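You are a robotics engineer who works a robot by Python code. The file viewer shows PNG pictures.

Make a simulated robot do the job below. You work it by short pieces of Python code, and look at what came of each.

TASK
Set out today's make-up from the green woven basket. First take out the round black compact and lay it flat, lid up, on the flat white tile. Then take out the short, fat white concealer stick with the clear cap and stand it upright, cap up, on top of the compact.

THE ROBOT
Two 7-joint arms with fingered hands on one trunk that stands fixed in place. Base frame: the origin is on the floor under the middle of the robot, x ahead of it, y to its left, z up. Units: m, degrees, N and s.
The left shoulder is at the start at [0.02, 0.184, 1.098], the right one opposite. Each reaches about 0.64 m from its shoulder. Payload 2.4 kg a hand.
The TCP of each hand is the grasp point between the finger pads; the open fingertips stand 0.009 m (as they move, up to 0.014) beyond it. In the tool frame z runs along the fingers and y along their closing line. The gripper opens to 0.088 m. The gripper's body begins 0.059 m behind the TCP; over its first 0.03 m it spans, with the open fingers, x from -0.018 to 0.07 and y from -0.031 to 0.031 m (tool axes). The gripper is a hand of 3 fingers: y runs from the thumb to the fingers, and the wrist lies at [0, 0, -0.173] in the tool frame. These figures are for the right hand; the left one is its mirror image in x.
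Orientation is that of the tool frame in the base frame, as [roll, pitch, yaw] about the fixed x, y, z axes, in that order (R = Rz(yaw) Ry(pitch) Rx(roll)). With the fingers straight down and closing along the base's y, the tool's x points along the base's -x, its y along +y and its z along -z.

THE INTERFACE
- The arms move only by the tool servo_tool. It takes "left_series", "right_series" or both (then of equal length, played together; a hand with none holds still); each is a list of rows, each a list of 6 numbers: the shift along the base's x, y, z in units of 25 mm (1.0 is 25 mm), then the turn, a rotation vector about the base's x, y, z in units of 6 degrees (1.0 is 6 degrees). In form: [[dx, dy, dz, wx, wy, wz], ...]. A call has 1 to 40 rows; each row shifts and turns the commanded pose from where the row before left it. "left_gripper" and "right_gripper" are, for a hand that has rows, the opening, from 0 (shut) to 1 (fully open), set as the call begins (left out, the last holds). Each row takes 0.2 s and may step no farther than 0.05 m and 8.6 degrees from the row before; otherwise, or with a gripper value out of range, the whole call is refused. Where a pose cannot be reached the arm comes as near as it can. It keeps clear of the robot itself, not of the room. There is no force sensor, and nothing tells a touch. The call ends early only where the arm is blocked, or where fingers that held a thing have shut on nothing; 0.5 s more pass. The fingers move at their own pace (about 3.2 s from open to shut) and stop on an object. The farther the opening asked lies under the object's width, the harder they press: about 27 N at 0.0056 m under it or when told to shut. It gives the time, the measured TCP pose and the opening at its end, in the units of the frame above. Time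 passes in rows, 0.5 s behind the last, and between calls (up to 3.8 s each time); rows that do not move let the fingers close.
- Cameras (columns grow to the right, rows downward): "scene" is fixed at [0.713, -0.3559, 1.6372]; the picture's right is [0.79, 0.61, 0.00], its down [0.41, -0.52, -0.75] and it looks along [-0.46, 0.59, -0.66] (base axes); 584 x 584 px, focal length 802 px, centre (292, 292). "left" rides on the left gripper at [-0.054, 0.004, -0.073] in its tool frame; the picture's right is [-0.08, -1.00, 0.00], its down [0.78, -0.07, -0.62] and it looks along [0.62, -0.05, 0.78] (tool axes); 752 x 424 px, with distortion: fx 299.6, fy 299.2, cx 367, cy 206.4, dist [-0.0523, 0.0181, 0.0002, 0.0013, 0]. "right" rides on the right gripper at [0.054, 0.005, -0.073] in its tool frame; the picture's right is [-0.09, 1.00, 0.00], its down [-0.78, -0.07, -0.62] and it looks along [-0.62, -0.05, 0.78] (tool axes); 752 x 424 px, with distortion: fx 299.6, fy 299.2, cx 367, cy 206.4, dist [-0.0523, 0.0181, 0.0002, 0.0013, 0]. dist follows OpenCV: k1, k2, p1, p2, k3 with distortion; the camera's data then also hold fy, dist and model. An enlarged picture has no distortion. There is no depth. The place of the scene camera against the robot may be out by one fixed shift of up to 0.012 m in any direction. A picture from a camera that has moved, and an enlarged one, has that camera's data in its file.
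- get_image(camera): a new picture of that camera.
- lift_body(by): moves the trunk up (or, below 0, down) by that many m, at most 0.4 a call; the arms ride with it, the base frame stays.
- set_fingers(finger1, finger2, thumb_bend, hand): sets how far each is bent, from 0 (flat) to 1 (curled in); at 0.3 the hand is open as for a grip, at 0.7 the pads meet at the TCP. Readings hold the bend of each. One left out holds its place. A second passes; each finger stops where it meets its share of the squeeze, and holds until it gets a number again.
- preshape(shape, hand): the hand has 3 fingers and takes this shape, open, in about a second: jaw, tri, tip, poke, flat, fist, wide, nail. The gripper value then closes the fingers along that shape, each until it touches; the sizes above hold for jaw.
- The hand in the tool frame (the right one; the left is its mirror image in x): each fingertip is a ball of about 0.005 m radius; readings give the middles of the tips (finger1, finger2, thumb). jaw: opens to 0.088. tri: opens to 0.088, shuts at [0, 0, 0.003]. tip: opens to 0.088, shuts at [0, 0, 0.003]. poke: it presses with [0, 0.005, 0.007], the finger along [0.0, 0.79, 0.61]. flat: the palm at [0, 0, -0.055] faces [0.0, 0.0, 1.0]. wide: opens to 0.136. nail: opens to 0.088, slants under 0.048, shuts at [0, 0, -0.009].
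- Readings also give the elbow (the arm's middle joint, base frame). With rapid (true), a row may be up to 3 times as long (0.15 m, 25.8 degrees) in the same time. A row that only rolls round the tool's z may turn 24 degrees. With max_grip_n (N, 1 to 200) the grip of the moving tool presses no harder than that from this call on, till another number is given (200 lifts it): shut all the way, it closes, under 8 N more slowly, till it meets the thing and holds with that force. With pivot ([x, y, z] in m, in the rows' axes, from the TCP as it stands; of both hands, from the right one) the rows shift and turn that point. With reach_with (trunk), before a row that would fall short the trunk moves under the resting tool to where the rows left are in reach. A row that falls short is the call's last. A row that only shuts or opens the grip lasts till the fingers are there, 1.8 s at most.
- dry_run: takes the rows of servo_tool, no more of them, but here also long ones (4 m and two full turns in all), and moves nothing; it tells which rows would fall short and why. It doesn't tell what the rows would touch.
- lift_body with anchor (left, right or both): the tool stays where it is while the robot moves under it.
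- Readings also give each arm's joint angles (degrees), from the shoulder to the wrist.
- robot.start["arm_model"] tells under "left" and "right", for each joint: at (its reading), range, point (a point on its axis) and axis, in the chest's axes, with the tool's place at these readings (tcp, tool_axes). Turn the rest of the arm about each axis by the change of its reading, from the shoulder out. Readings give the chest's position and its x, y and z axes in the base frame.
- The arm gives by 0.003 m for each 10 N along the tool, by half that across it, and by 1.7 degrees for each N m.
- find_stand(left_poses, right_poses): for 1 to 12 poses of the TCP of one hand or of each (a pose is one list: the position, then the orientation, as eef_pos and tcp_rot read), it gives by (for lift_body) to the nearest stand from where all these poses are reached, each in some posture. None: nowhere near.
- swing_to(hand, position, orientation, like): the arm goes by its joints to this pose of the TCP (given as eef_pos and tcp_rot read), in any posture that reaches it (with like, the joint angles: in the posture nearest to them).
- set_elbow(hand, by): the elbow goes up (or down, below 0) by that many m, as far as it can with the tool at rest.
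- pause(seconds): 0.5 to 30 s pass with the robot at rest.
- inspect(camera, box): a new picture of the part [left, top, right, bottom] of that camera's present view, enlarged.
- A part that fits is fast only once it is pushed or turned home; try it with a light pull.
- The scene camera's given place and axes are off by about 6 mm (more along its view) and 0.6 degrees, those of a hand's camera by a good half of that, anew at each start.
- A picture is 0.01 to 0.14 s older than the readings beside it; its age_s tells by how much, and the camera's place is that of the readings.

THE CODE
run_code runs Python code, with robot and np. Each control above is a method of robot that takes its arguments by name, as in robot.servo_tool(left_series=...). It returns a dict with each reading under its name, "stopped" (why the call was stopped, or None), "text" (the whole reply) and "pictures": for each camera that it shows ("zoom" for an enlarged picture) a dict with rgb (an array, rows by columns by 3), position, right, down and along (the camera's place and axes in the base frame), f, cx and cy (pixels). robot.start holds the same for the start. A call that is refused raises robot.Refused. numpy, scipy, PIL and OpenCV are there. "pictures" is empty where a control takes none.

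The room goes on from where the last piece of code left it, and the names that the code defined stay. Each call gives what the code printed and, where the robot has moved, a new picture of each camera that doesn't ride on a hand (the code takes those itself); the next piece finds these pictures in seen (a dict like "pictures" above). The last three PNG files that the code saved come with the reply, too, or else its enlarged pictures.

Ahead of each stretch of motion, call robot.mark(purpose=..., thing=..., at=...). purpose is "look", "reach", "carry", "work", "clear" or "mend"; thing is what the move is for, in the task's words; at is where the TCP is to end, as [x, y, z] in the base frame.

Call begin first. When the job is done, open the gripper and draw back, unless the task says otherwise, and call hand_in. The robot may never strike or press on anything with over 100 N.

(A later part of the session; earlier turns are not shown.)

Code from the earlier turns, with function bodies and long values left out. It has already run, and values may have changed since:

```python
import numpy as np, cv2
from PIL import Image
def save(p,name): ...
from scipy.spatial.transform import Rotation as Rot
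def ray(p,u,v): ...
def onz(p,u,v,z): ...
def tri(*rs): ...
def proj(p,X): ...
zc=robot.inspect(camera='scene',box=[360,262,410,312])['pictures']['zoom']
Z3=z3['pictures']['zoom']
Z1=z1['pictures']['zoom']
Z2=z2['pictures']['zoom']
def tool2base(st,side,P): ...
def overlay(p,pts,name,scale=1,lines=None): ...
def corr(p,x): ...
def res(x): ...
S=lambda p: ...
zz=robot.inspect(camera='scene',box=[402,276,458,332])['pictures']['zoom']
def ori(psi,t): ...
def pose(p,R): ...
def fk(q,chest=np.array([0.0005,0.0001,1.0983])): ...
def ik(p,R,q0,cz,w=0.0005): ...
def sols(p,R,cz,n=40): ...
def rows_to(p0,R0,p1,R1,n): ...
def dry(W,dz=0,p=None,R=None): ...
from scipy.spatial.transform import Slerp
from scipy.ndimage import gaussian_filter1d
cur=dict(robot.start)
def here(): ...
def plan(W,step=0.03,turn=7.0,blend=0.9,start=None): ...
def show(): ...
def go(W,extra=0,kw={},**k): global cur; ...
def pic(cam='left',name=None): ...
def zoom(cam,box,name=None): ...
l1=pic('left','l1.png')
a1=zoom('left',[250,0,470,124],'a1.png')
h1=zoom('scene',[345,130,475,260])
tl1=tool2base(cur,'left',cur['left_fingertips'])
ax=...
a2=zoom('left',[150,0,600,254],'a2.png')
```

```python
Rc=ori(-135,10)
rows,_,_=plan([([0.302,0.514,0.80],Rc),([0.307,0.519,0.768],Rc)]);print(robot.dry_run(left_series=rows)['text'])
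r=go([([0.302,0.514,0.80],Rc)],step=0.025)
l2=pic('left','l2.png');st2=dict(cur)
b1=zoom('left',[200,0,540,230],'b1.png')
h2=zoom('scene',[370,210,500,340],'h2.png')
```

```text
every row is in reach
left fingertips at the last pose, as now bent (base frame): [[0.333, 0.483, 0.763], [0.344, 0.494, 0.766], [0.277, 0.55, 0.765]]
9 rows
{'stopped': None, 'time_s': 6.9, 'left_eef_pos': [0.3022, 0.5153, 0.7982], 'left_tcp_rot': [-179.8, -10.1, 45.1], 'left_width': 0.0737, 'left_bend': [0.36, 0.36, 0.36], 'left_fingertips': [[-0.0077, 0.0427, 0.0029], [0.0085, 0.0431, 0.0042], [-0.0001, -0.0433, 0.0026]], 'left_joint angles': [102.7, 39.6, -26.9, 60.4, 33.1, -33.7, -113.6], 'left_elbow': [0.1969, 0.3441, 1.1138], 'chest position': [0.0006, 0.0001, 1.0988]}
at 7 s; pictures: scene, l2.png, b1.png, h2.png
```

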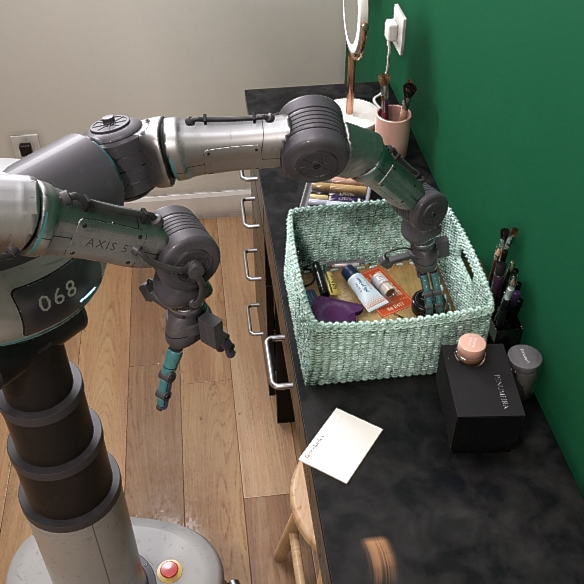

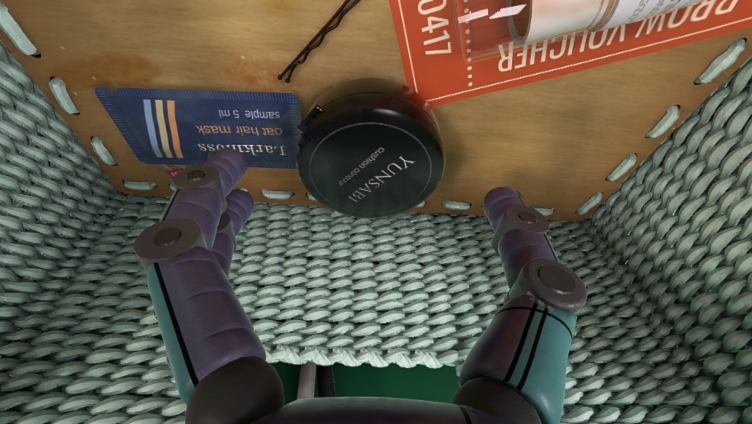

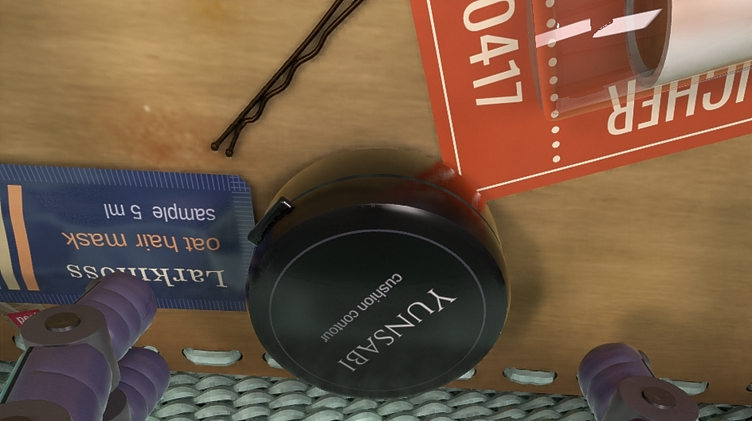

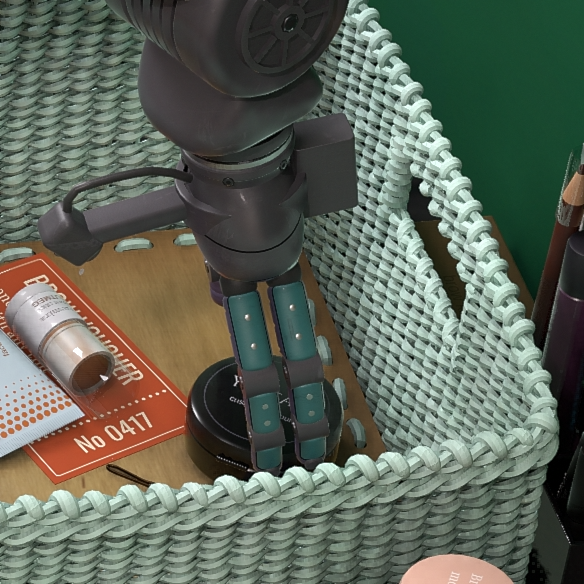

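```python
for n,a,b in [('dot',(524,125),(556,159)),('pin1',(200,111),(214,147)),('pin2',(214,118),(229,153)),('Y',(402,248),(429,292)),('cornerv',(435,142),(460,175))]:
    print(n,tri(ray(a1,*a),ray(b1,*b)))
def fitcirc(p,uvs,z):
    E=np.array([onz(p,*uv,z) for uv in uvs])[:,:2]
    A=np.c_[2*E,np.ones(len(E))];s=np.linalg.lstsq(A,(E**2).sum(1),rcond=None)[0];return s[:2],np.sqrt(s[2]+s[:2]@s[:2])
for z in (0.776,0.779,0.782):
    print(z,fitcirc(a1,[(252,280),(457,280),(354,181),(355,378)],z),fitcirc(b1,[(270,310),(486,310),(375,229),(378,391)],z),fitcirc(S(zz),[(139,238),(432,250),(280,146),(292,342)],z))
```

```text
dot (array([0.2661, 0.525 , 0.7605]), [1.3014254294345875e-05, 1.3014254294375202e-05])
pin1 (array([0.3171, 0.4809, 0.7571]), [0.0004192001772440909, 0.00041920017724396055])
pin2 (array([0.3159, 0.4837, 0.7571]), [0.00037735925411006216, 0.00037735925411000866])
Y (array([0.2951, 0.5208, 0.7821]), [0.00012478430532167204, 0.00012478430532170297])
cornerv (array([0.2822, 0.5156, 0.761 ]), [7.687731361954504e-05, 7.687731361948894e-05])
0.776 (array([0.3108, 0.523 ]), np.float64(0.022402123121591483)) (array([0.3109, 0.5249]), np.float64(0.02306310090870822)) (array([0.3043, 0.5248]), np.float64(0.022516754652906708))
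0.779 (array([0.3096, 0.522 ]), np.float64(0.022071708326287385)) (array([0.3092, 0.5228]), np.float64(0.022246226024105916)) (array([0.3058, 0.5218]), np.float64(0.022438437216828543))
0.782 (array([0.3085, 0.5209]), np.float64(0.02174129353098668)) (array([0.3074, 0.5207]), np.float64(0.02142935113949713)) (array([0.3072, 0.5187]), np.float64(0.022360119780719875))
at 7 s; pictures: none, as the robot has not moved
```

```python
r=go([([0.3077,0.5205,0.7725],Rc)],step=0.012,blend=0.6)
def grip(v,n=1,**kw):
    global cur
    r=robot.servo_tool(left_series=[[0.]*6]*n,left_gripper=v,**kw);cur={**cur,**r};show();return r
r=grip(0.0,1,max_grip_n=12)
l3=pic('left','l3.png');st3=dict(cur)
b3=zoom('left',[200,100,540,330],'b3.png')
h3=zoom('scene',[380,240,480,340],'h3.png')
```

```text
5 rows
{'stopped': None, 'time_s': 8.0, 'left_eef_pos': [0.3093, 0.5185, 0.7728], 'left_tcp_rot': [-179.8, -10.0, 45.2], 'left_width': 0.0737, 'left_bend': [0.36, 0.36, 0.36], 'left_fingertips': [[-0.0077, 0.0427, 0.0029], [0.0085, 0.0431, 0.0042], [-0.0001, -0.0433, 0.0026]], 'left_joint angles': [92.6, 40.6, -22.2, 50.2, 33.9, -36.2, -111.2], 'left_elbow': [0.197, 0.3479, 1.0841], 'chest position': [0.0006, 0.0002, 1.0988]}
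{'stopped': None, 'time_s': 9.9, 'left_eef_pos': [0.3093, 0.5186, 0.7731], 'left_tcp_rot': [-179.8, -10.1, 45.2], 'left_width': 0.0469, 'left_bend': [0.5, 0.51, 0.47], 'left_fingertips': [[-0.0074, 0.0269, 0.0031], [0.0082, 0.0261, 0.0021], [0.0001, -0.0329, 0.0027]], 'left_joint angles': [92.7, 40.6, -22.2, 50.3, 33.9, -36.1, -111.3], 'left_elbow': [0.197, 0.3479, 1.0841], 'chest position': [0.0006, 0.0001, 1.0988]}
at 10 s; pictures: scene, l3.png, b3.png, h3.png
```

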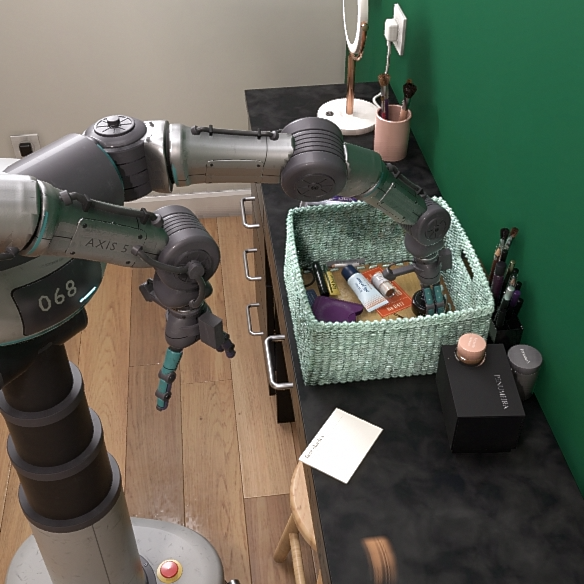

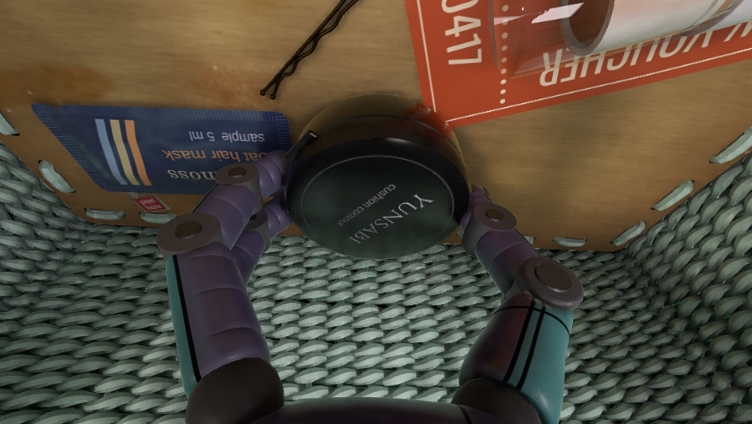

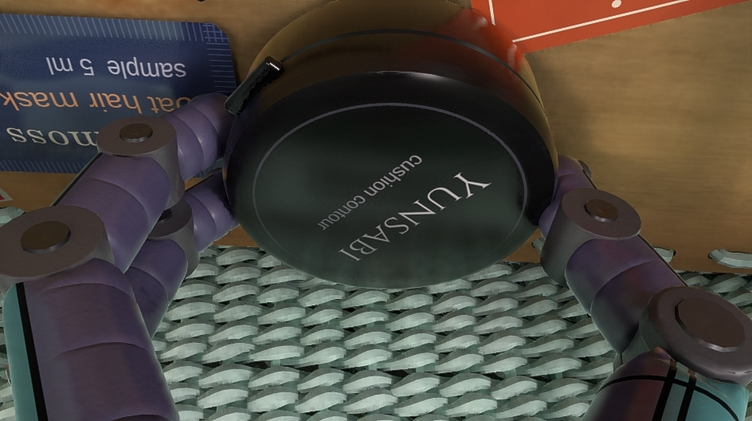

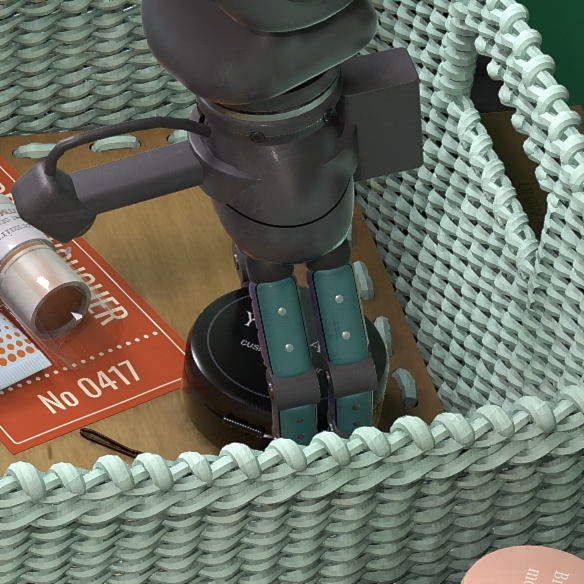

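```python
robot.mark(purpose='carry',thing='round black compact',at=[0.350,0.217,0.771])
r=go([([0.306,0.516,0.80],Rc,0.014),([0.295,0.485,0.935],Rc),([0.335,0.29,0.94],Rc,0.035),([0.351,0.216,0.90],Rc),([0.351,0.216,0.805],Rc,0.025)])
l4=pic('left','l4.png');st4=dict(cur)
h4=zoom('scene',[270,360,410,500],'h4.png')
r4=zoom('right',[430,0,700,190],'r4.png')
```

```text
23 rows
{'stopped': None, 'time_s': 14.9, 'left_eef_pos': [0.3507, 0.216, 0.8049], 'left_tcp_rot': [179.8, -10.2, 44.7], 'left_width': 0.0464, 'left_bend': [0.5, 0.51, 0.47], 'left_fingertips': [[-0.0074, 0.0269, 0.0031], [0.0082, 0.0261, 0.0021], [0.0001, -0.0329, 0.0027]], 'left_joint angles': [115.7, -9.5, -11.1, 101.7, 41.4, -10.0, -81.3], 'left_elbow': [0.2443, 0.1519, 1.1735], 'chest position': [0.0006, 0.0, 1.0978]}
at 15 s; pictures: scene, l4.png, h4.png, r4.png
```

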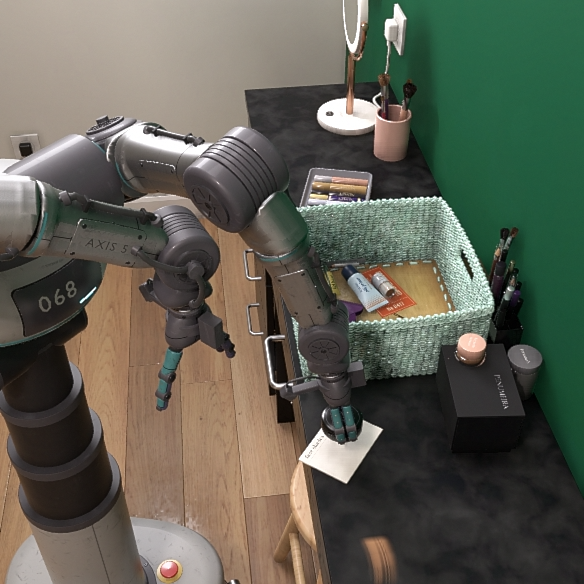

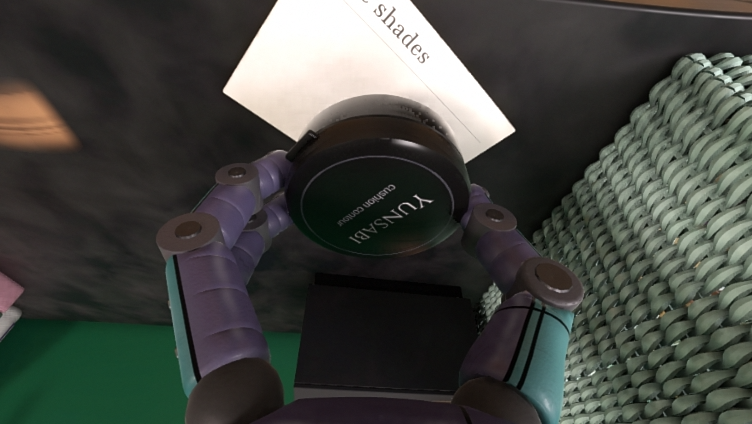

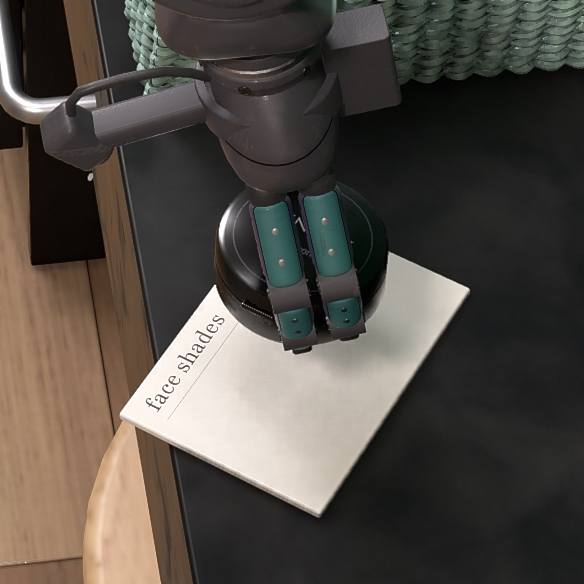

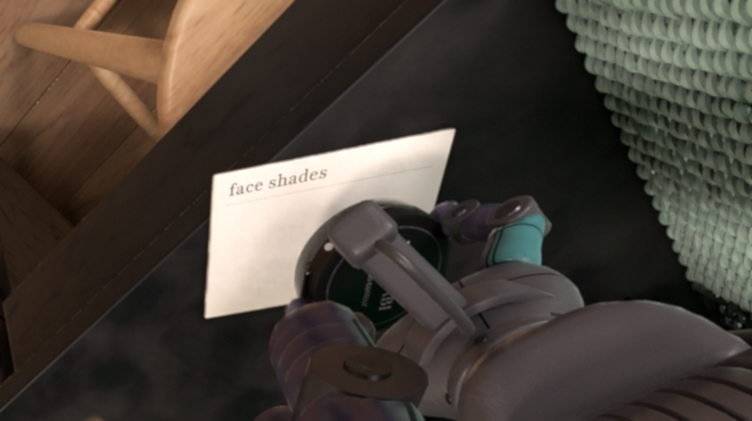

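```python
b4=zoom('left',[200,0,540,192],'b4.png')
print(tri(ray(l4,222.5,92),ray(S(Z3),328,496)),tri(ray(l4,516,131),ray(S(Z3),274,96)))
for z in (0.750,0.754,0.758,0.762):
    a,b=onz(l4,222.5,92,z),onz(l4,516,131,z);c,d=onz(S(Z3),328,496,z),onz(S(Z3),274,96,z)
    print(z,np.linalg.norm(a-b).round(4),np.linalg.norm(c-d).round(4),(a+b)/2,(c+d)/2)
th=np.linspace(0,2*np.pi,80)
def circ(c,r,z): return np.c_[c[0]+r*np.cos(th),c[1]+r*np.sin(th),np.full(80,z)]
c,_=fitcirc(b1,[(270,310),(486,310),(375,229),(378,391)],0.781)
overlay(b1,None,'o1.png',1.5,[circ(c,0.0272,z) for z in(0.757,0.761)])
c2,_=fitcirc(S(zz),[(139,238),(432,250),(280,146),(292,342)],0.781)
overlay(S(zz),None,'o2.png',1.2,[circ(c2,0.0280,z) for z in(0.757,0.761)])
```

```text
(array([0.3921, 0.1707, 0.7528]), [0.0016858081054552283, 0.0016858081054553055]) (array([0.3085, 0.2632, 0.7572]), [0.0006924767612054725, 0.0006924767612055818])
0.75 0.1312 0.1289 [0.3519 0.2213 0.75  ] [0.3481 0.2191 0.75  ]
0.754 0.1267 0.1284 [0.3503 0.2195 0.754 ] [0.3497 0.2164 0.754 ]
0.758 0.1222 0.1278 [0.3488 0.2176 0.758 ] [0.3514 0.2138 0.758 ]
0.762 0.1178 0.1272 [0.3473 0.2158 0.762 ] [0.353  0.2112 0.762 ]
at 15 s; pictures: b4.png, o1.png, o2.png
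```

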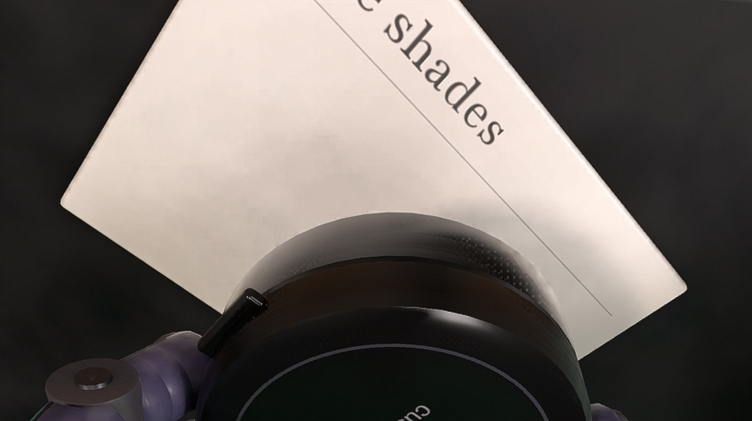

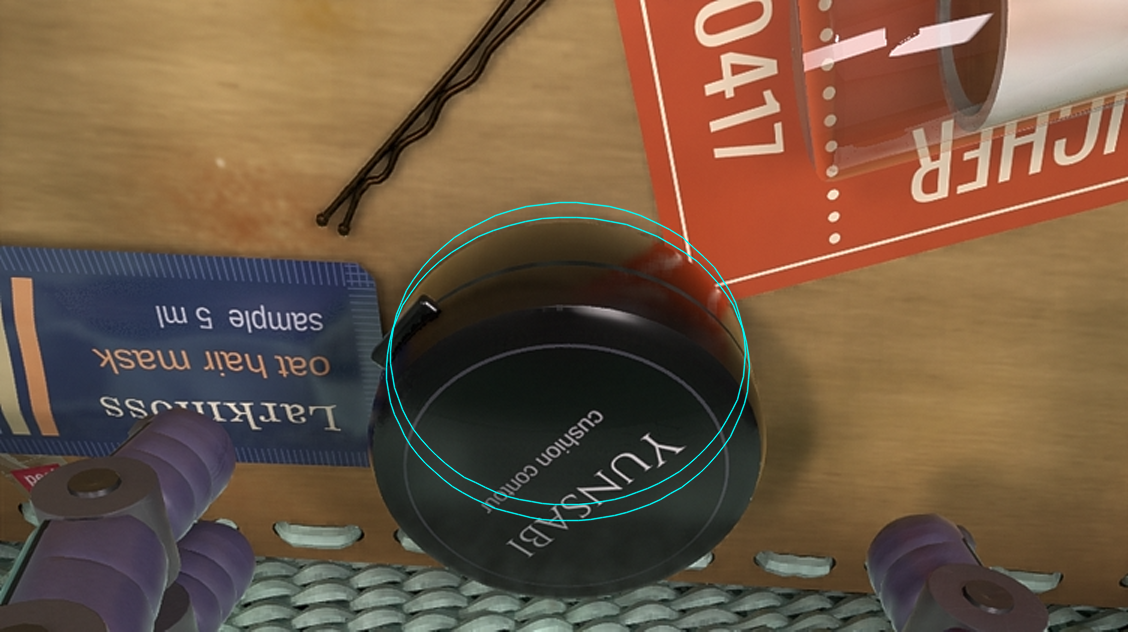

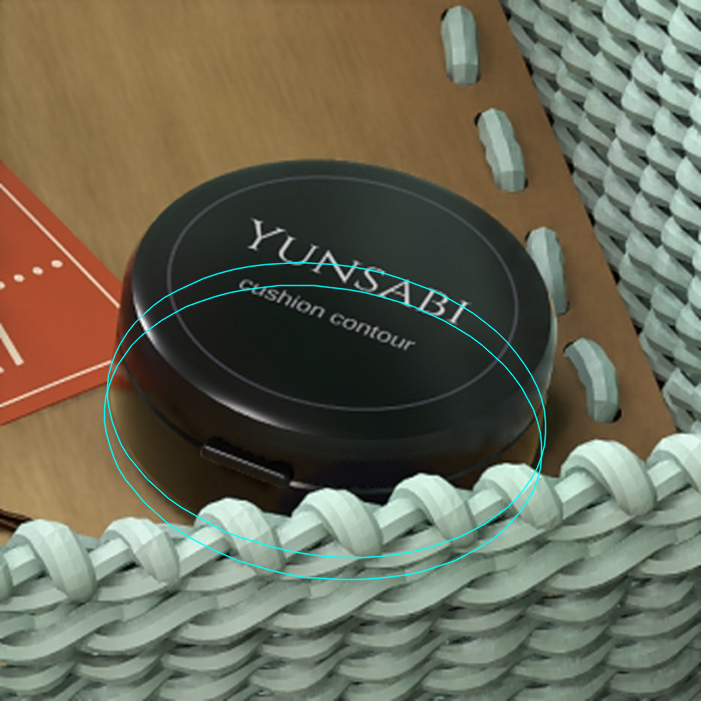

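```python
r=go([([0.3513,0.2158,0.776],Rc,0.014),([0.3513,0.2158,0.7668],Rc,0.005)],blend=0.6)
l5=pic('left','l5.png');st5=dict(cur)
b5=zoom('left',[200,0,540,192],'b5.png')
h5=zoom('scene',[295,400,385,490],'h5.png')
```

```text
7 rows
{'stopped': None, 'time_s': 16.4, 'left_eef_pos': [0.3517, 0.2156, 0.768], 'left_tcp_rot': [179.8, -10.0, 45.2], 'left_width': 0.0464, 'left_bend': [0.5, 0.51, 0.47], 'left_fingertips': [[-0.0074, 0.0269, 0.0031], [0.0082, 0.0261, 0.0021], [0.0001, -0.0329, 0.0027]], 'left_joint angles': [107.8, -8.1, -10.4, 96.0, 41.3, -7.1, -80.4], 'left_elbow': [0.2513, 0.1533, 1.144], 'chest position': [0.0005, 0.0, 1.0978]}
at 16 s; pictures: scene, l5.png, b5.png, h5.png
```

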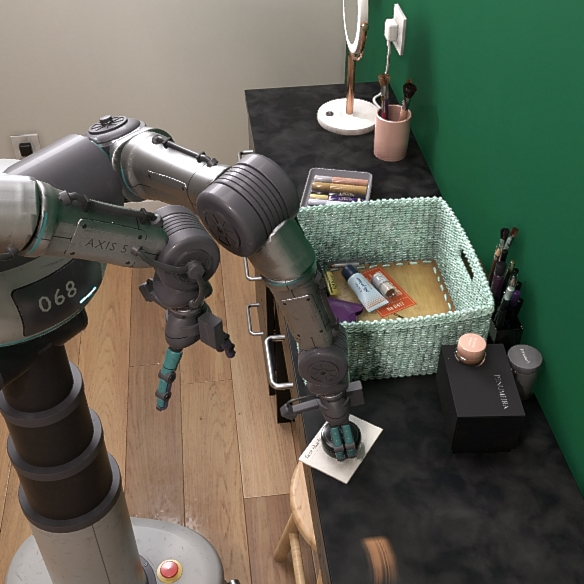

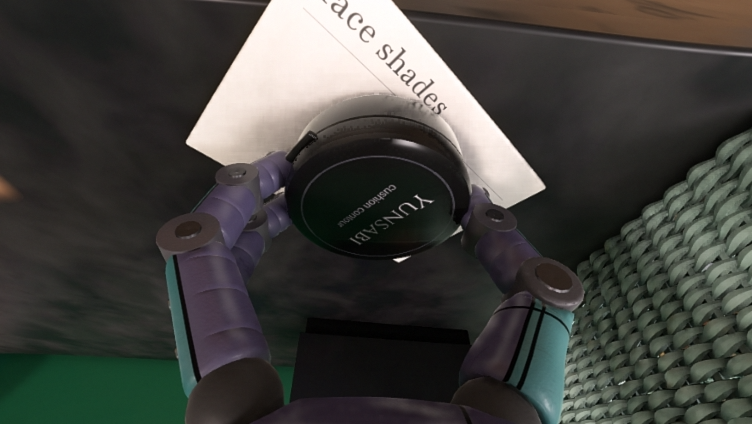

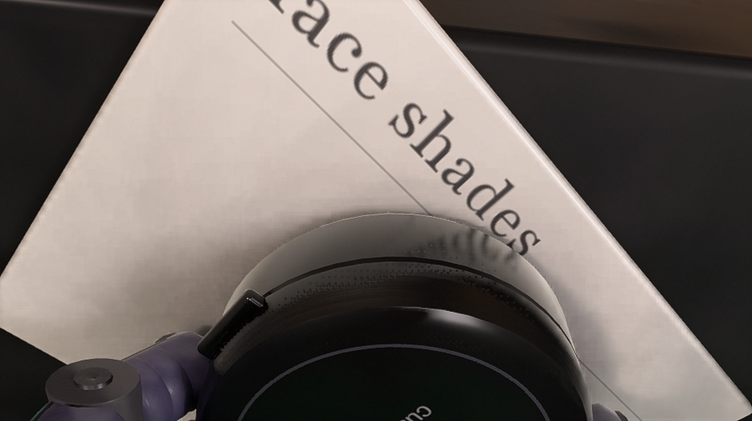

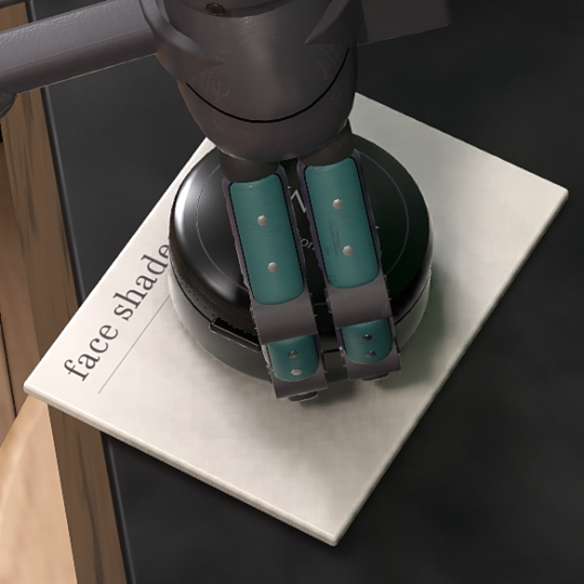

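```python
print(tri(ray(l4,222.5,92),ray(l5,185.5,143)),tri(ray(l4,516,131),ray(l5,546.5,188)))
print('sleeve mouth',tri(ray(S(zc),357,362),ray(l3,590,14)),tri(ray(S(zc),357,362),ray(b1,650,22)))
def cyl(a,b,r,fr=(0,1)):
    a,b=np.array(a),np.array(b);d=(b-a)/np.linalg.norm(b-a);u=np.cross(d,[0.01,0.02,1] if abs(d[2])<0.9 else [1,0,0]);u/=np.linalg.norm(u);v=np.cross(d,u)
    return [a+(b-a)*f+r*(np.outer(np.cos(th),u)+np.outer(np.sin(th),v)) for f in fr]+[np.linspace(a,b,20)]
zc2=zoom('scene',[360,262,410,312])
m=onz(S(zc2),357,362,0.771);e=onz(S(zc2),203,197,0.771);d=(m-e)/np.linalg.norm(m-e);print(m,e,np.degrees(np.arctan2(d[1],d[0])),np.linalg.norm(m-e))
L=cyl(e,m+d*0.017,0.0112,(0,0.4,1))
overlay(S(zc2),[m],'o1.png',1.5,L);overlay(l3,[m],'o2.png',1.5,L);
Image.fromarray(zc2['rgb']).resize((876,876),Image.LANCZOS).save('o3.png')
```

```text
(array([0.3958, 0.1728, 0.7494]), [0.0004871469142325052, 0.00048714691423253114]) (array([0.3085, 0.2697, 0.7508]), [0.0001895995732123761, 0.00018959957321243388])
sleeve mouth (array([0.242 , 0.5126, 0.7642]), [0.00197169464422711, 0.0019716946442272358]) (array([0.2443, 0.5081, 0.769 ]), [0.001878754083177845, 0.0018787540831778043])
[0.2441 0.5048 0.771 ] [0.2076 0.5214 0.771 ] -24.532614405027683 0.04007248434181001
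at 16 s; pictures: o1.png, o2.png, o3.png
```

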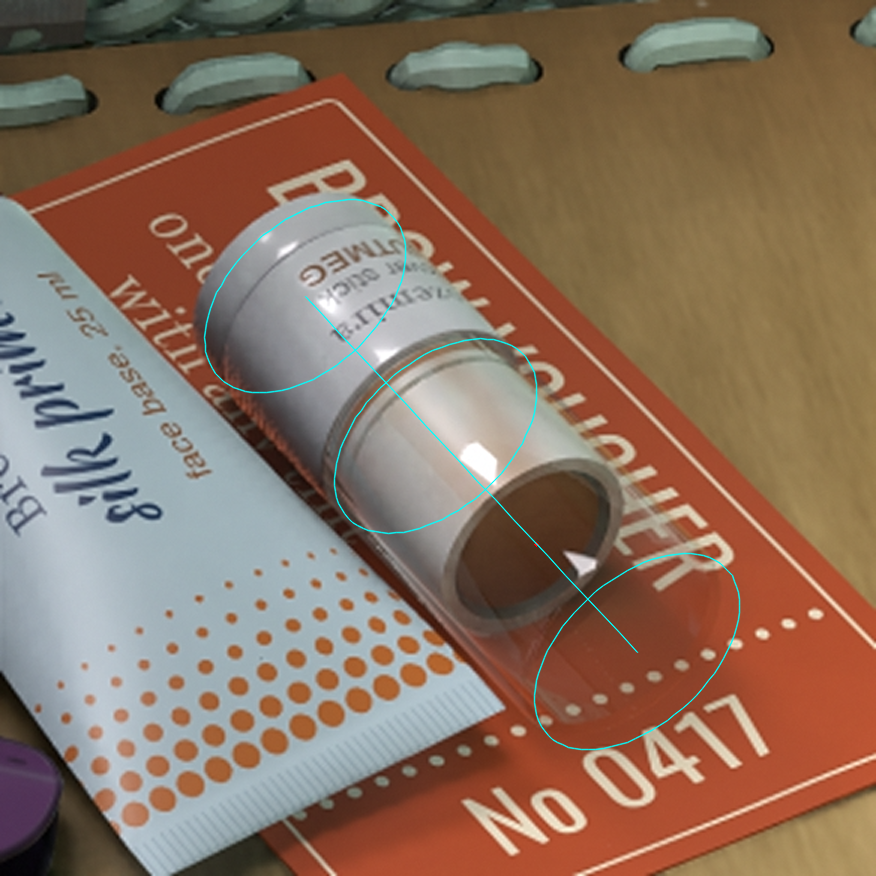

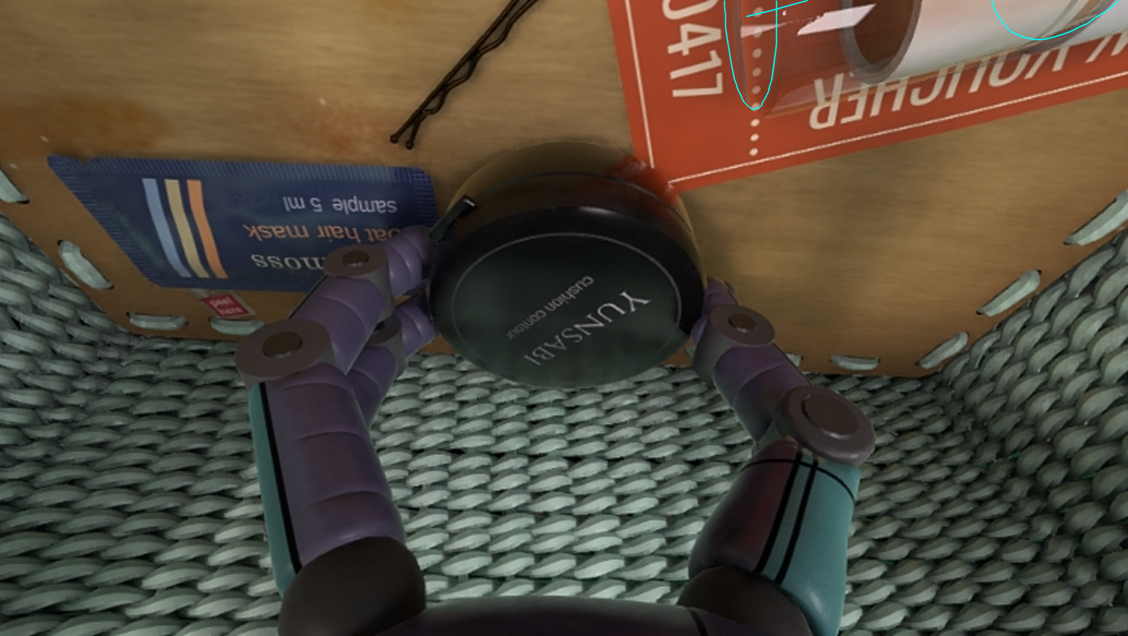

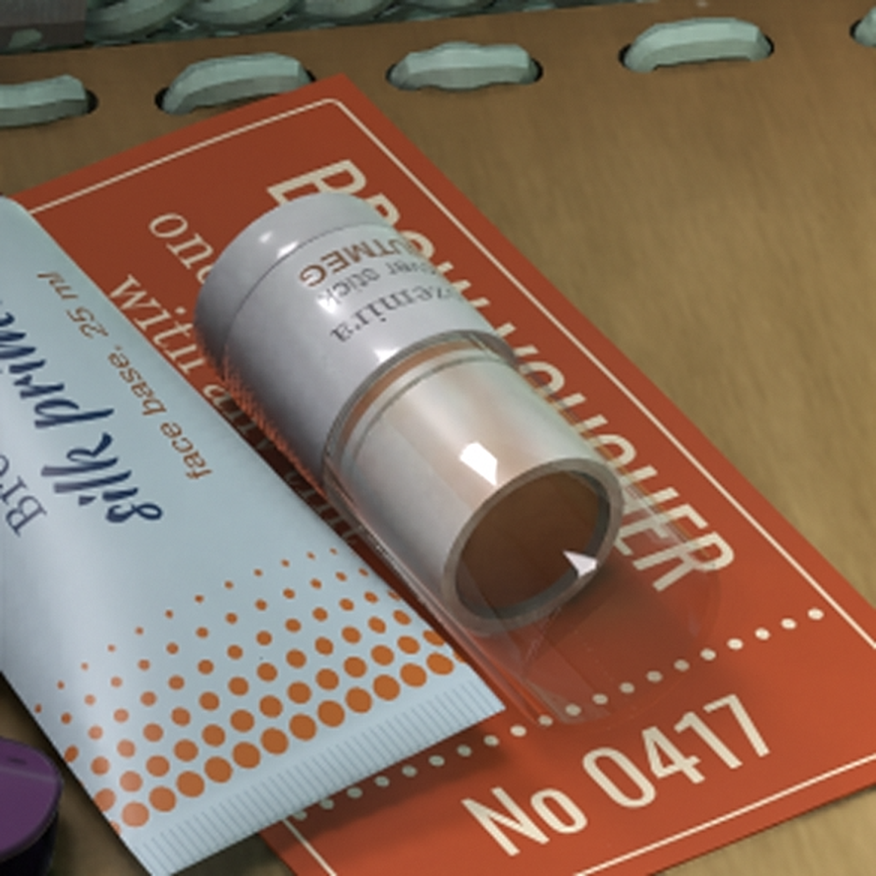

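```python
robot.mark(purpose='clear',thing='round black compact',at=[0.349,0.214,0.82])
r=grip(0.76,1)
r=go([([0.349,0.214,0.82],Rc)],step=0.02,blend=0.5)
l6=pic('left','l6.png')
Rs=ori(-24,20)
robot.mark(purpose='reach',thing='white concealer stick',at=[0.229,0.512,0.772])
r=go([([0.345,0.225,0.925],ori(-118,11)),([0.275,0.465,0.93],ori(-40,18)),([0.25,0.50,0.86],Rs),([0.242,0.507,0.815],Rs,0.02)],kw=dict(left_gripper=0.42),turn=7.8)
l7=pic('left','l7.png');st7=dict(cur)
b7=zoom('left',[200,20,540,230],'b7.png')
h7=zoom('scene',[295,400,385,490],'h7.png')
```

```text
{'stopped': None, 'time_s': 18.0, 'left_eef_pos': [0.3516, 0.2157, 0.7664], 'left_tcp_rot': [179.9, -10.0, 45.2], 'left_width': 0.0653, 'left_bend': [0.4, 0.4, 0.4], 'left_fingertips': [[-0.0072, 0.038, 0.0026], [0.0079, 0.0387, 0.0042], [-0.0002, -0.0389, 0.0027]], 'left_joint angles': [107.5, -8.1, -10.4, 95.8, 41.3, -7.2, -80.4], 'left_elbow': [0.253, 0.1531, 1.1434], 'chest position': [0.0006, 0.0, 1.0978]}
5 rows
{'stopped': None, 'time_s': 19.3, 'left_eef_pos': [0.3491, 0.2146, 0.8215], 'left_tcp_rot': [179.9, -10.0, 45.2], 'left_width': 0.0654, 'left_bend': [0.4, 0.4, 0.4], 'left_fingertips': [[-0.0072, 0.038, 0.0026], [0.0079, 0.0387, 0.0042], [-0.0002, -0.0389, 0.0027]], 'left_joint angles': [119.3, -10.5, -11.2, 104.1, 39.8, -11.6, -79.1], 'left_elbow': [0.2384, 0.1486, 1.1905], 'chest position': [0.0006, 0.0, 1.0978]}
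23 rows
{'stopped': None, 'time_s': 24.2, 'left_eef_pos': [0.2419, 0.5055, 0.8129], 'left_tcp_rot': [-179.6, -19.9, 155.4], 'left_width': 0.037, 'left_bend': [0.53, 0.53, 0.53], 'left_fingertips': [[-0.0079, 0.0238, 0.0028], [0.0082, 0.0238, 0.0025], [0.0005, -0.024, 0.0029]], 'left_joint angles': [93.3, 25.2, -48.6, 61.1, 38.7, -54.3, 3.1], 'left_elbow': [0.2295, 0.2995, 1.0936], 'chest position': [0.0006, 0.0001, 1.0988]}
at 24 s; pictures: scene, l7.png, b7.png, h7.png
```

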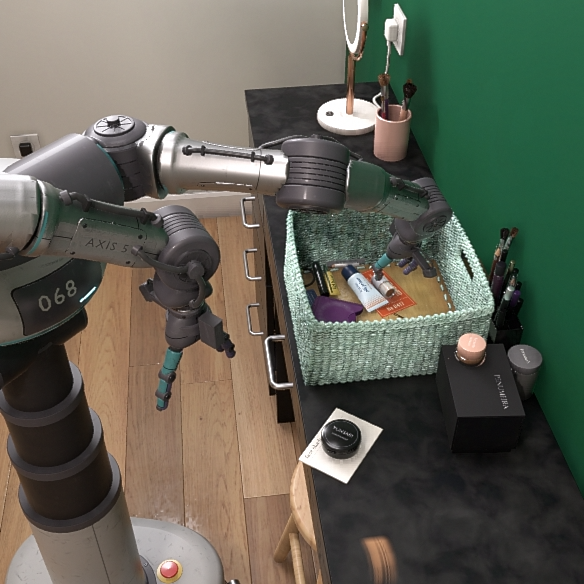

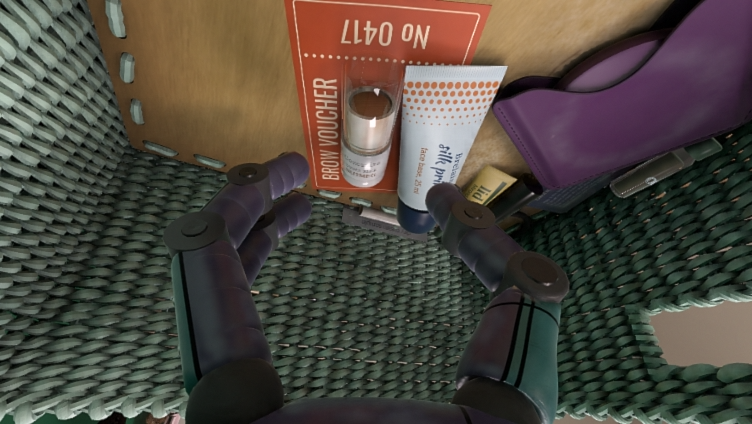

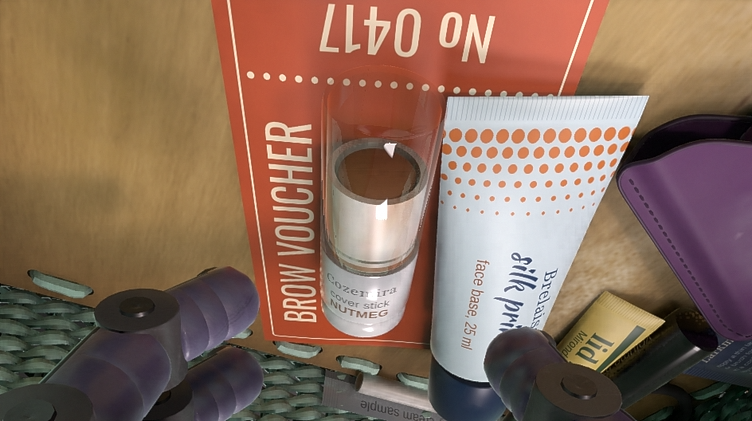

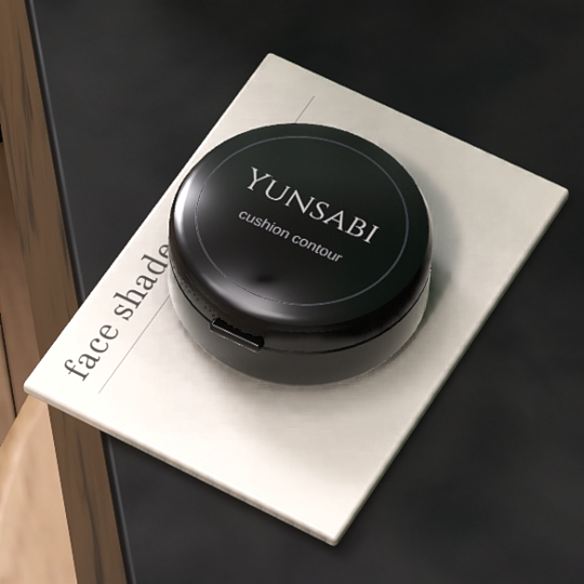

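```python
print('dot',tri(ray(b7,250.5,75),ray(S(zc),545,410)),tri(ray(b7,250.5,75),ray(b1,556,159),ray(a1,524,125)))
print('mouth',tri(ray(b7,378,172),ray(S(zc),357,362)))
print('vcorner',tri(ray(b7,273,335),ray(S(zc),223,66)))
print('crimp',tri(ray(b7,447,97),ray(S(zc),336,473)),tri(ray(b7,650,96),ray(S(Z2),82,393)))
c7=zoom('left',[300,50,480,230],'c7.png')
m=tri(ray(b7,378,172),ray(S(zc),357,362))[0]
for z in (0.769,0.772):
    print(z)
    for n,uv in dict(L_cap=(326,100),R_cap=(441,110),L_mid=(321,240),R_mid=(419,245),L_base=(321,300),R_base=(408,302),tube0=(447,97),tube1=(438,210),tube2=(434,270),tube3=(431,330)).items():
        X=onz(b7,*uv,z);e1=np.array([np.cos(np.radians(-24)),np.sin(np.radians(-24)),0]);e2=np.cross([0,0,1],e1)
        print(n,X,((X-m)@e1).round(4),((X-m)@e2).round(4))
```

```text
dot (array([0.2632, 0.5241, 0.7596]), [0.0009034686003160107, 0.0009034686003158821]) (array([0.2654, 0.5222, 0.7657]), [0.000667569760490813, 0.0005395062382589251, 0.0009389977559813568])
mouth (array([0.2433, 0.5053, 0.771 ]), [0.0006888212290405084, 0.0006888212290405062])
vcorner (array([0.1876, 0.5588, 0.7606]), [8.552316937554698e-05, 8.55231693755154e-05])
crimp (array([0.2502, 0.4899, 0.7649]), [0.0006186605001037276, 0.0006186605001037822]) (array([0.2358, 0.4545, 0.7612]), [0.0005946812557350639, 0.0005946812557351785])
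0.769
L_cap [0.2584 0.5098 0.769 ] 0.012 0.0102
R_cap [0.2501 0.4911 0.769 ] 0.0119 -0.0102
L_mid [0.2274 0.5245 0.769 ] -0.0224 0.011
R_mid [0.2189 0.5039 0.769 ] -0.0218 -0.0112
L_base [0.2077 0.5332 0.769 ] -0.0439 0.011
R_base [0.2    0.5122 0.769 ] -0.0424 -0.0114
tube0 [0.2521 0.4896 0.769 ] 0.0145 -0.0108
tube1 [0.2276 0.4973 0.769 ] -0.0111 -0.0137
tube2 [0.2097 0.5028 0.769 ] -0.0297 -0.016
tube3 [0.1864 0.5096 0.769 ] -0.0538 -0.0192
0.772
L_cap [0.2602 0.5089 0.772 ] 0.0139 0.0101
R_cap [0.252  0.4908 0.772 ] 0.0139 -0.0098
L_mid [0.2301 0.5231 0.772 ] -0.0193 0.0108
R_mid [0.2219 0.5032 0.772 ] -0.0187 -0.0107
L_base [0.2111 0.5315 0.772 ] -0.0401 0.0108
R_base [0.2036 0.5111 0.772 ] -0.0387 -0.0109
tube0 [0.2541 0.4892 0.772 ] 0.0163 -0.0103
tube1 [0.2303 0.4968 0.772 ] -0.0084 -0.0131
tube2 [0.213  0.5021 0.772 ] -0.0264 -0.0153
tube3 [0.1904 0.5087 0.772 ] -0.0497 -0.0184
at 24 s; pictures: c7.png
```

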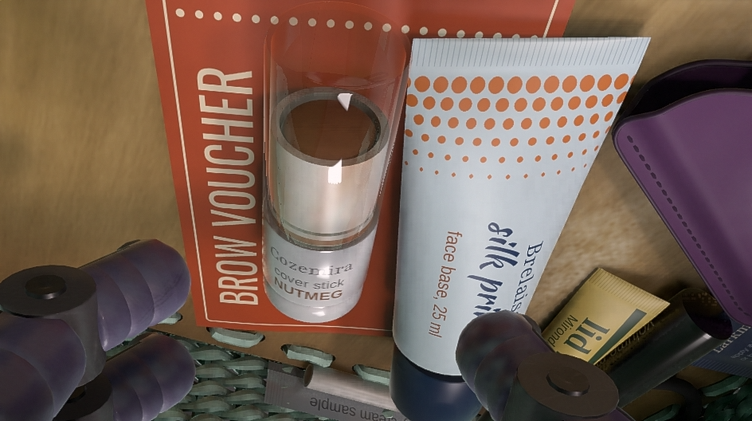

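```python
def G(s,o,z): return np.array([m[0],m[1],z])+s*e1+o*e2
r=go([(G(-0.009,0.0025,0.792),Rs,0.012),(G(-0.013,0.0025,0.780),Rs,0.008)],blend=0.6,kw=dict(left_gripper=0.35))
l8=pic('left','l8.png');st8=dict(cur)
b8=zoom('left',[230,60,510,260],'b8.png')
h8=zoom('scene',[345,240,425,320],'h8.png')
def rel(X): X=np.atleast_2d(X); return np.c_[(X-m)@e1,(X-m)@e2,X[:,2]]
print(rel(tool2base(cur,'left',cur['left_fingertips'])))
```

```text
6 rows
{'stopped': None, 'time_s': 25.8, 'left_eef_pos': [0.2315, 0.5128, 0.7807], 'left_tcp_rot': [179.9, -20.0, 156.1], 'left_width': 0.0315, 'left_bend': [0.56, 0.56, 0.55], 'left_fingertips': [[-0.0083, 0.0197, 0.0031], [0.0077, 0.0193, 0.0029], [0.0, -0.0222, 0.003]], 'left_joint angles': [86.3, 28.5, -45.0, 55.3, 39.7, -52.4, 4.7], 'left_elbow': [0.2203, 0.3156, 1.0658], 'chest position': [0.0006, 0.0001, 1.0988]}
[[-0.0071  0.0217  0.775 ]
 [-0.0221  0.0213  0.7806]
 [-0.0149 -0.0202  0.7778]]
at 26 s; pictures: scene, l8.png, b8.png, h8.png
```

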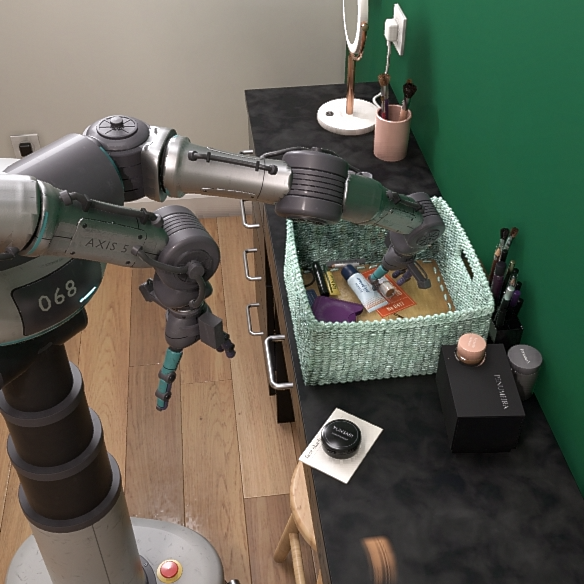

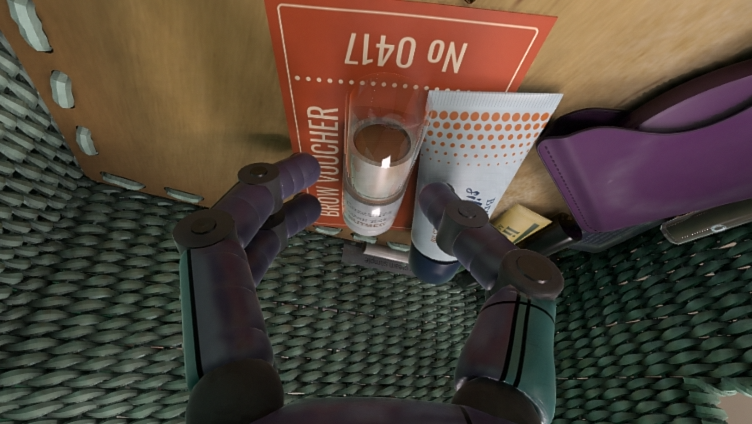

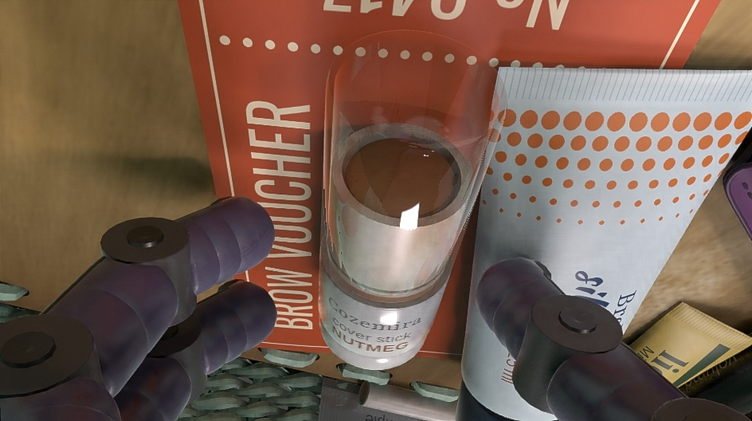

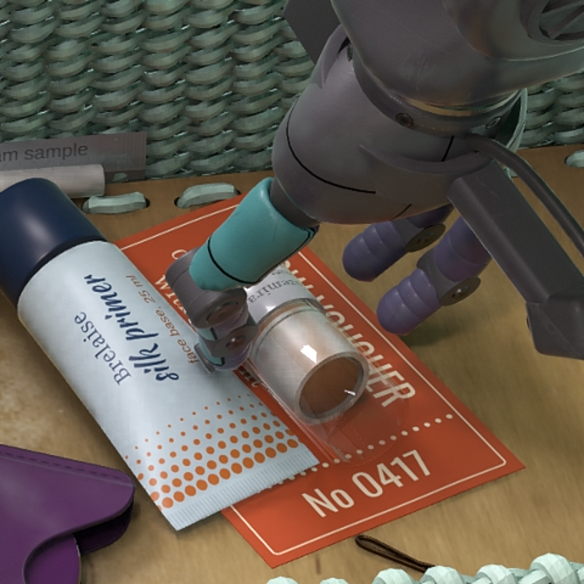

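```python
print('mouth',tri(ray(b8,400,177),ray(b7,378,172)),tri(ray(b8,400,177),ray(S(zc),357,362)))
print('dot',tri(ray(b8,225,41),ray(b7,250.5,75)),tri(ray(b8,225,41),ray(S(zc),545,410)))
print('crimp',tri(ray(b8,498,68),ray(b7,447,97)))
# scale check with the voucher's near corners
a,b=onz(S(h8),524,468,0.759),onz(S(h8),275,567,0.759);print('voucher width',np.linalg.norm(a-b))
a,b=onz(S(h8),503,466,0.759),onz(S(h8),278,553,0.759);print('frame width',np.linalg.norm(a-b),a,b)
for z in(0.755,0.758,0.761):
    a,b=onz(l8,277,3.5,z),onz(l8,541,28,z);print(z,np.linalg.norm(a-b),a,b)
print(proj(b8,tool2base(cur,'left',cur['left_fingertips'])))
for z in (0.768,0.771): print([rel(onz(b8,*uv,z))[0] for uv in [(322,255),(451,268),(322,325),(432,330),(400,177)]])
```

```text
mouth (array([0.2391, 0.5066, 0.7666]), [0.00025850137922814423, 0.00025850137922825916]) (array([0.244 , 0.5048, 0.7712]), [0.00018716934735894426, 0.00018716934735907452])
dot (array([0.2565, 0.5289, 0.7483]), [0.0002926829815613575, 0.00029268298156147067]) (array([0.2651, 0.5211, 0.7625]), [0.0006243627938630465, 0.0006243627938629285])
crimp (array([0.2407, 0.491 , 0.7507]), [0.0005092503832774506, 0.0005092503832776675])
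voucher width 0.066380704764065
frame width 0.05961587225023865 [0.2819 0.5174 0.759 ] [0.2576 0.463  0.759 ]
0.755 0.06335617211729623 [0.2792 0.5196 0.755 ] [0.2543 0.4614 0.755 ]
0.758 0.06083202183373858 [0.2802 0.5183 0.758 ] [0.2563 0.4624 0.758 ]
0.761 0.05830787155018099 [0.2811 0.517  0.761 ] [0.2582 0.4634 0.761 ]
[[238.137  222.2391]
 [245.057  311.6029]
 [516.8976 290.6979]]
[array([-0.0229,  0.0102,  0.768 ]), array([-0.0238, -0.0121,  0.768 ]), array([-0.0467,  0.0097,  0.768 ]), array([-0.0456, -0.0125,  0.768 ]), array([-0.0028, -0.0006,  0.768 ])]
[array([-0.0188,  0.01  ,  0.771 ]), array([-0.0197, -0.0112,  0.771 ]), array([-0.0414,  0.0096,  0.771 ]), array([-0.0404, -0.0116,  0.771 ]), array([ 0.0003, -0.0003,  0.771 ])]
at 26 s; pictures: none, as the robot has not moved
```

```python
p,_=here()
r=go([(p+0.004*e2+[0,0,-0.002],Rs,0.004),(p+0.0085*e2-0.001*e1+[0,0,-0.0083],Rs,0.004)],blend=0.4)
b9=zoom('left',[230,60,510,260],'b9.png')
r=grip(0.0,1,max_grip_n=10)
l10=pic('left');st10=dict(cur)
b10=zoom('left',[230,60,510,260],'b10.png')
h10=zoom('scene',[345,240,425,320],'h10.png')
print(rel(tool2base(cur,'left',cur['left_fingertips'])))
```

```text
5 rows
{'stopped': None, 'time_s': 27.2, 'left_eef_pos': [0.2349, 0.522, 0.7741], 'left_tcp_rot': [179.9, -20.0, 156.1], 'left_width': 0.0315, 'left_bend': [0.56, 0.56, 0.55], 'left_fingertips': [[-0.0083, 0.0197, 0.0031], [0.0077, 0.0193, 0.0029], [0.0, -0.0222, 0.003]], 'left_joint angles': [81.8, 31.3, -44.0, 46.8, 39.6, -55.6, 7.2], 'left_elbow': [0.2119, 0.3252, 1.05], 'chest position': [0.0006, -0.0001, 1.0988]}
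{'stopped': None, 'time_s': 29.0, 'left_eef_pos': [0.2349, 0.5222, 0.7738], 'left_tcp_rot': [179.9, -20.0, 156.1], 'left_width': 0.0181, 'left_bend': [0.68, 0.68, 0.56], 'left_fingertips': [[-0.0084, 0.0075, 0.0027], [0.0084, 0.0068, 0.0036], [0.0002, -0.0208, 0.0017]], 'left_joint angles': [81.8, 31.3, -44.0, 46.8, 39.6, -55.6, 7.2], 'left_elbow': [0.212, 0.3252, 1.0522], 'chest position': [0.0006, 0.0001, 1.0988]}
[[-0.0076  0.0195  0.7684]
 [-0.0237  0.0188  0.7733]
 [-0.0153 -0.0088  0.7722]]
at 29 s; pictures: scene, b9.png, b10.png, h10.png
```

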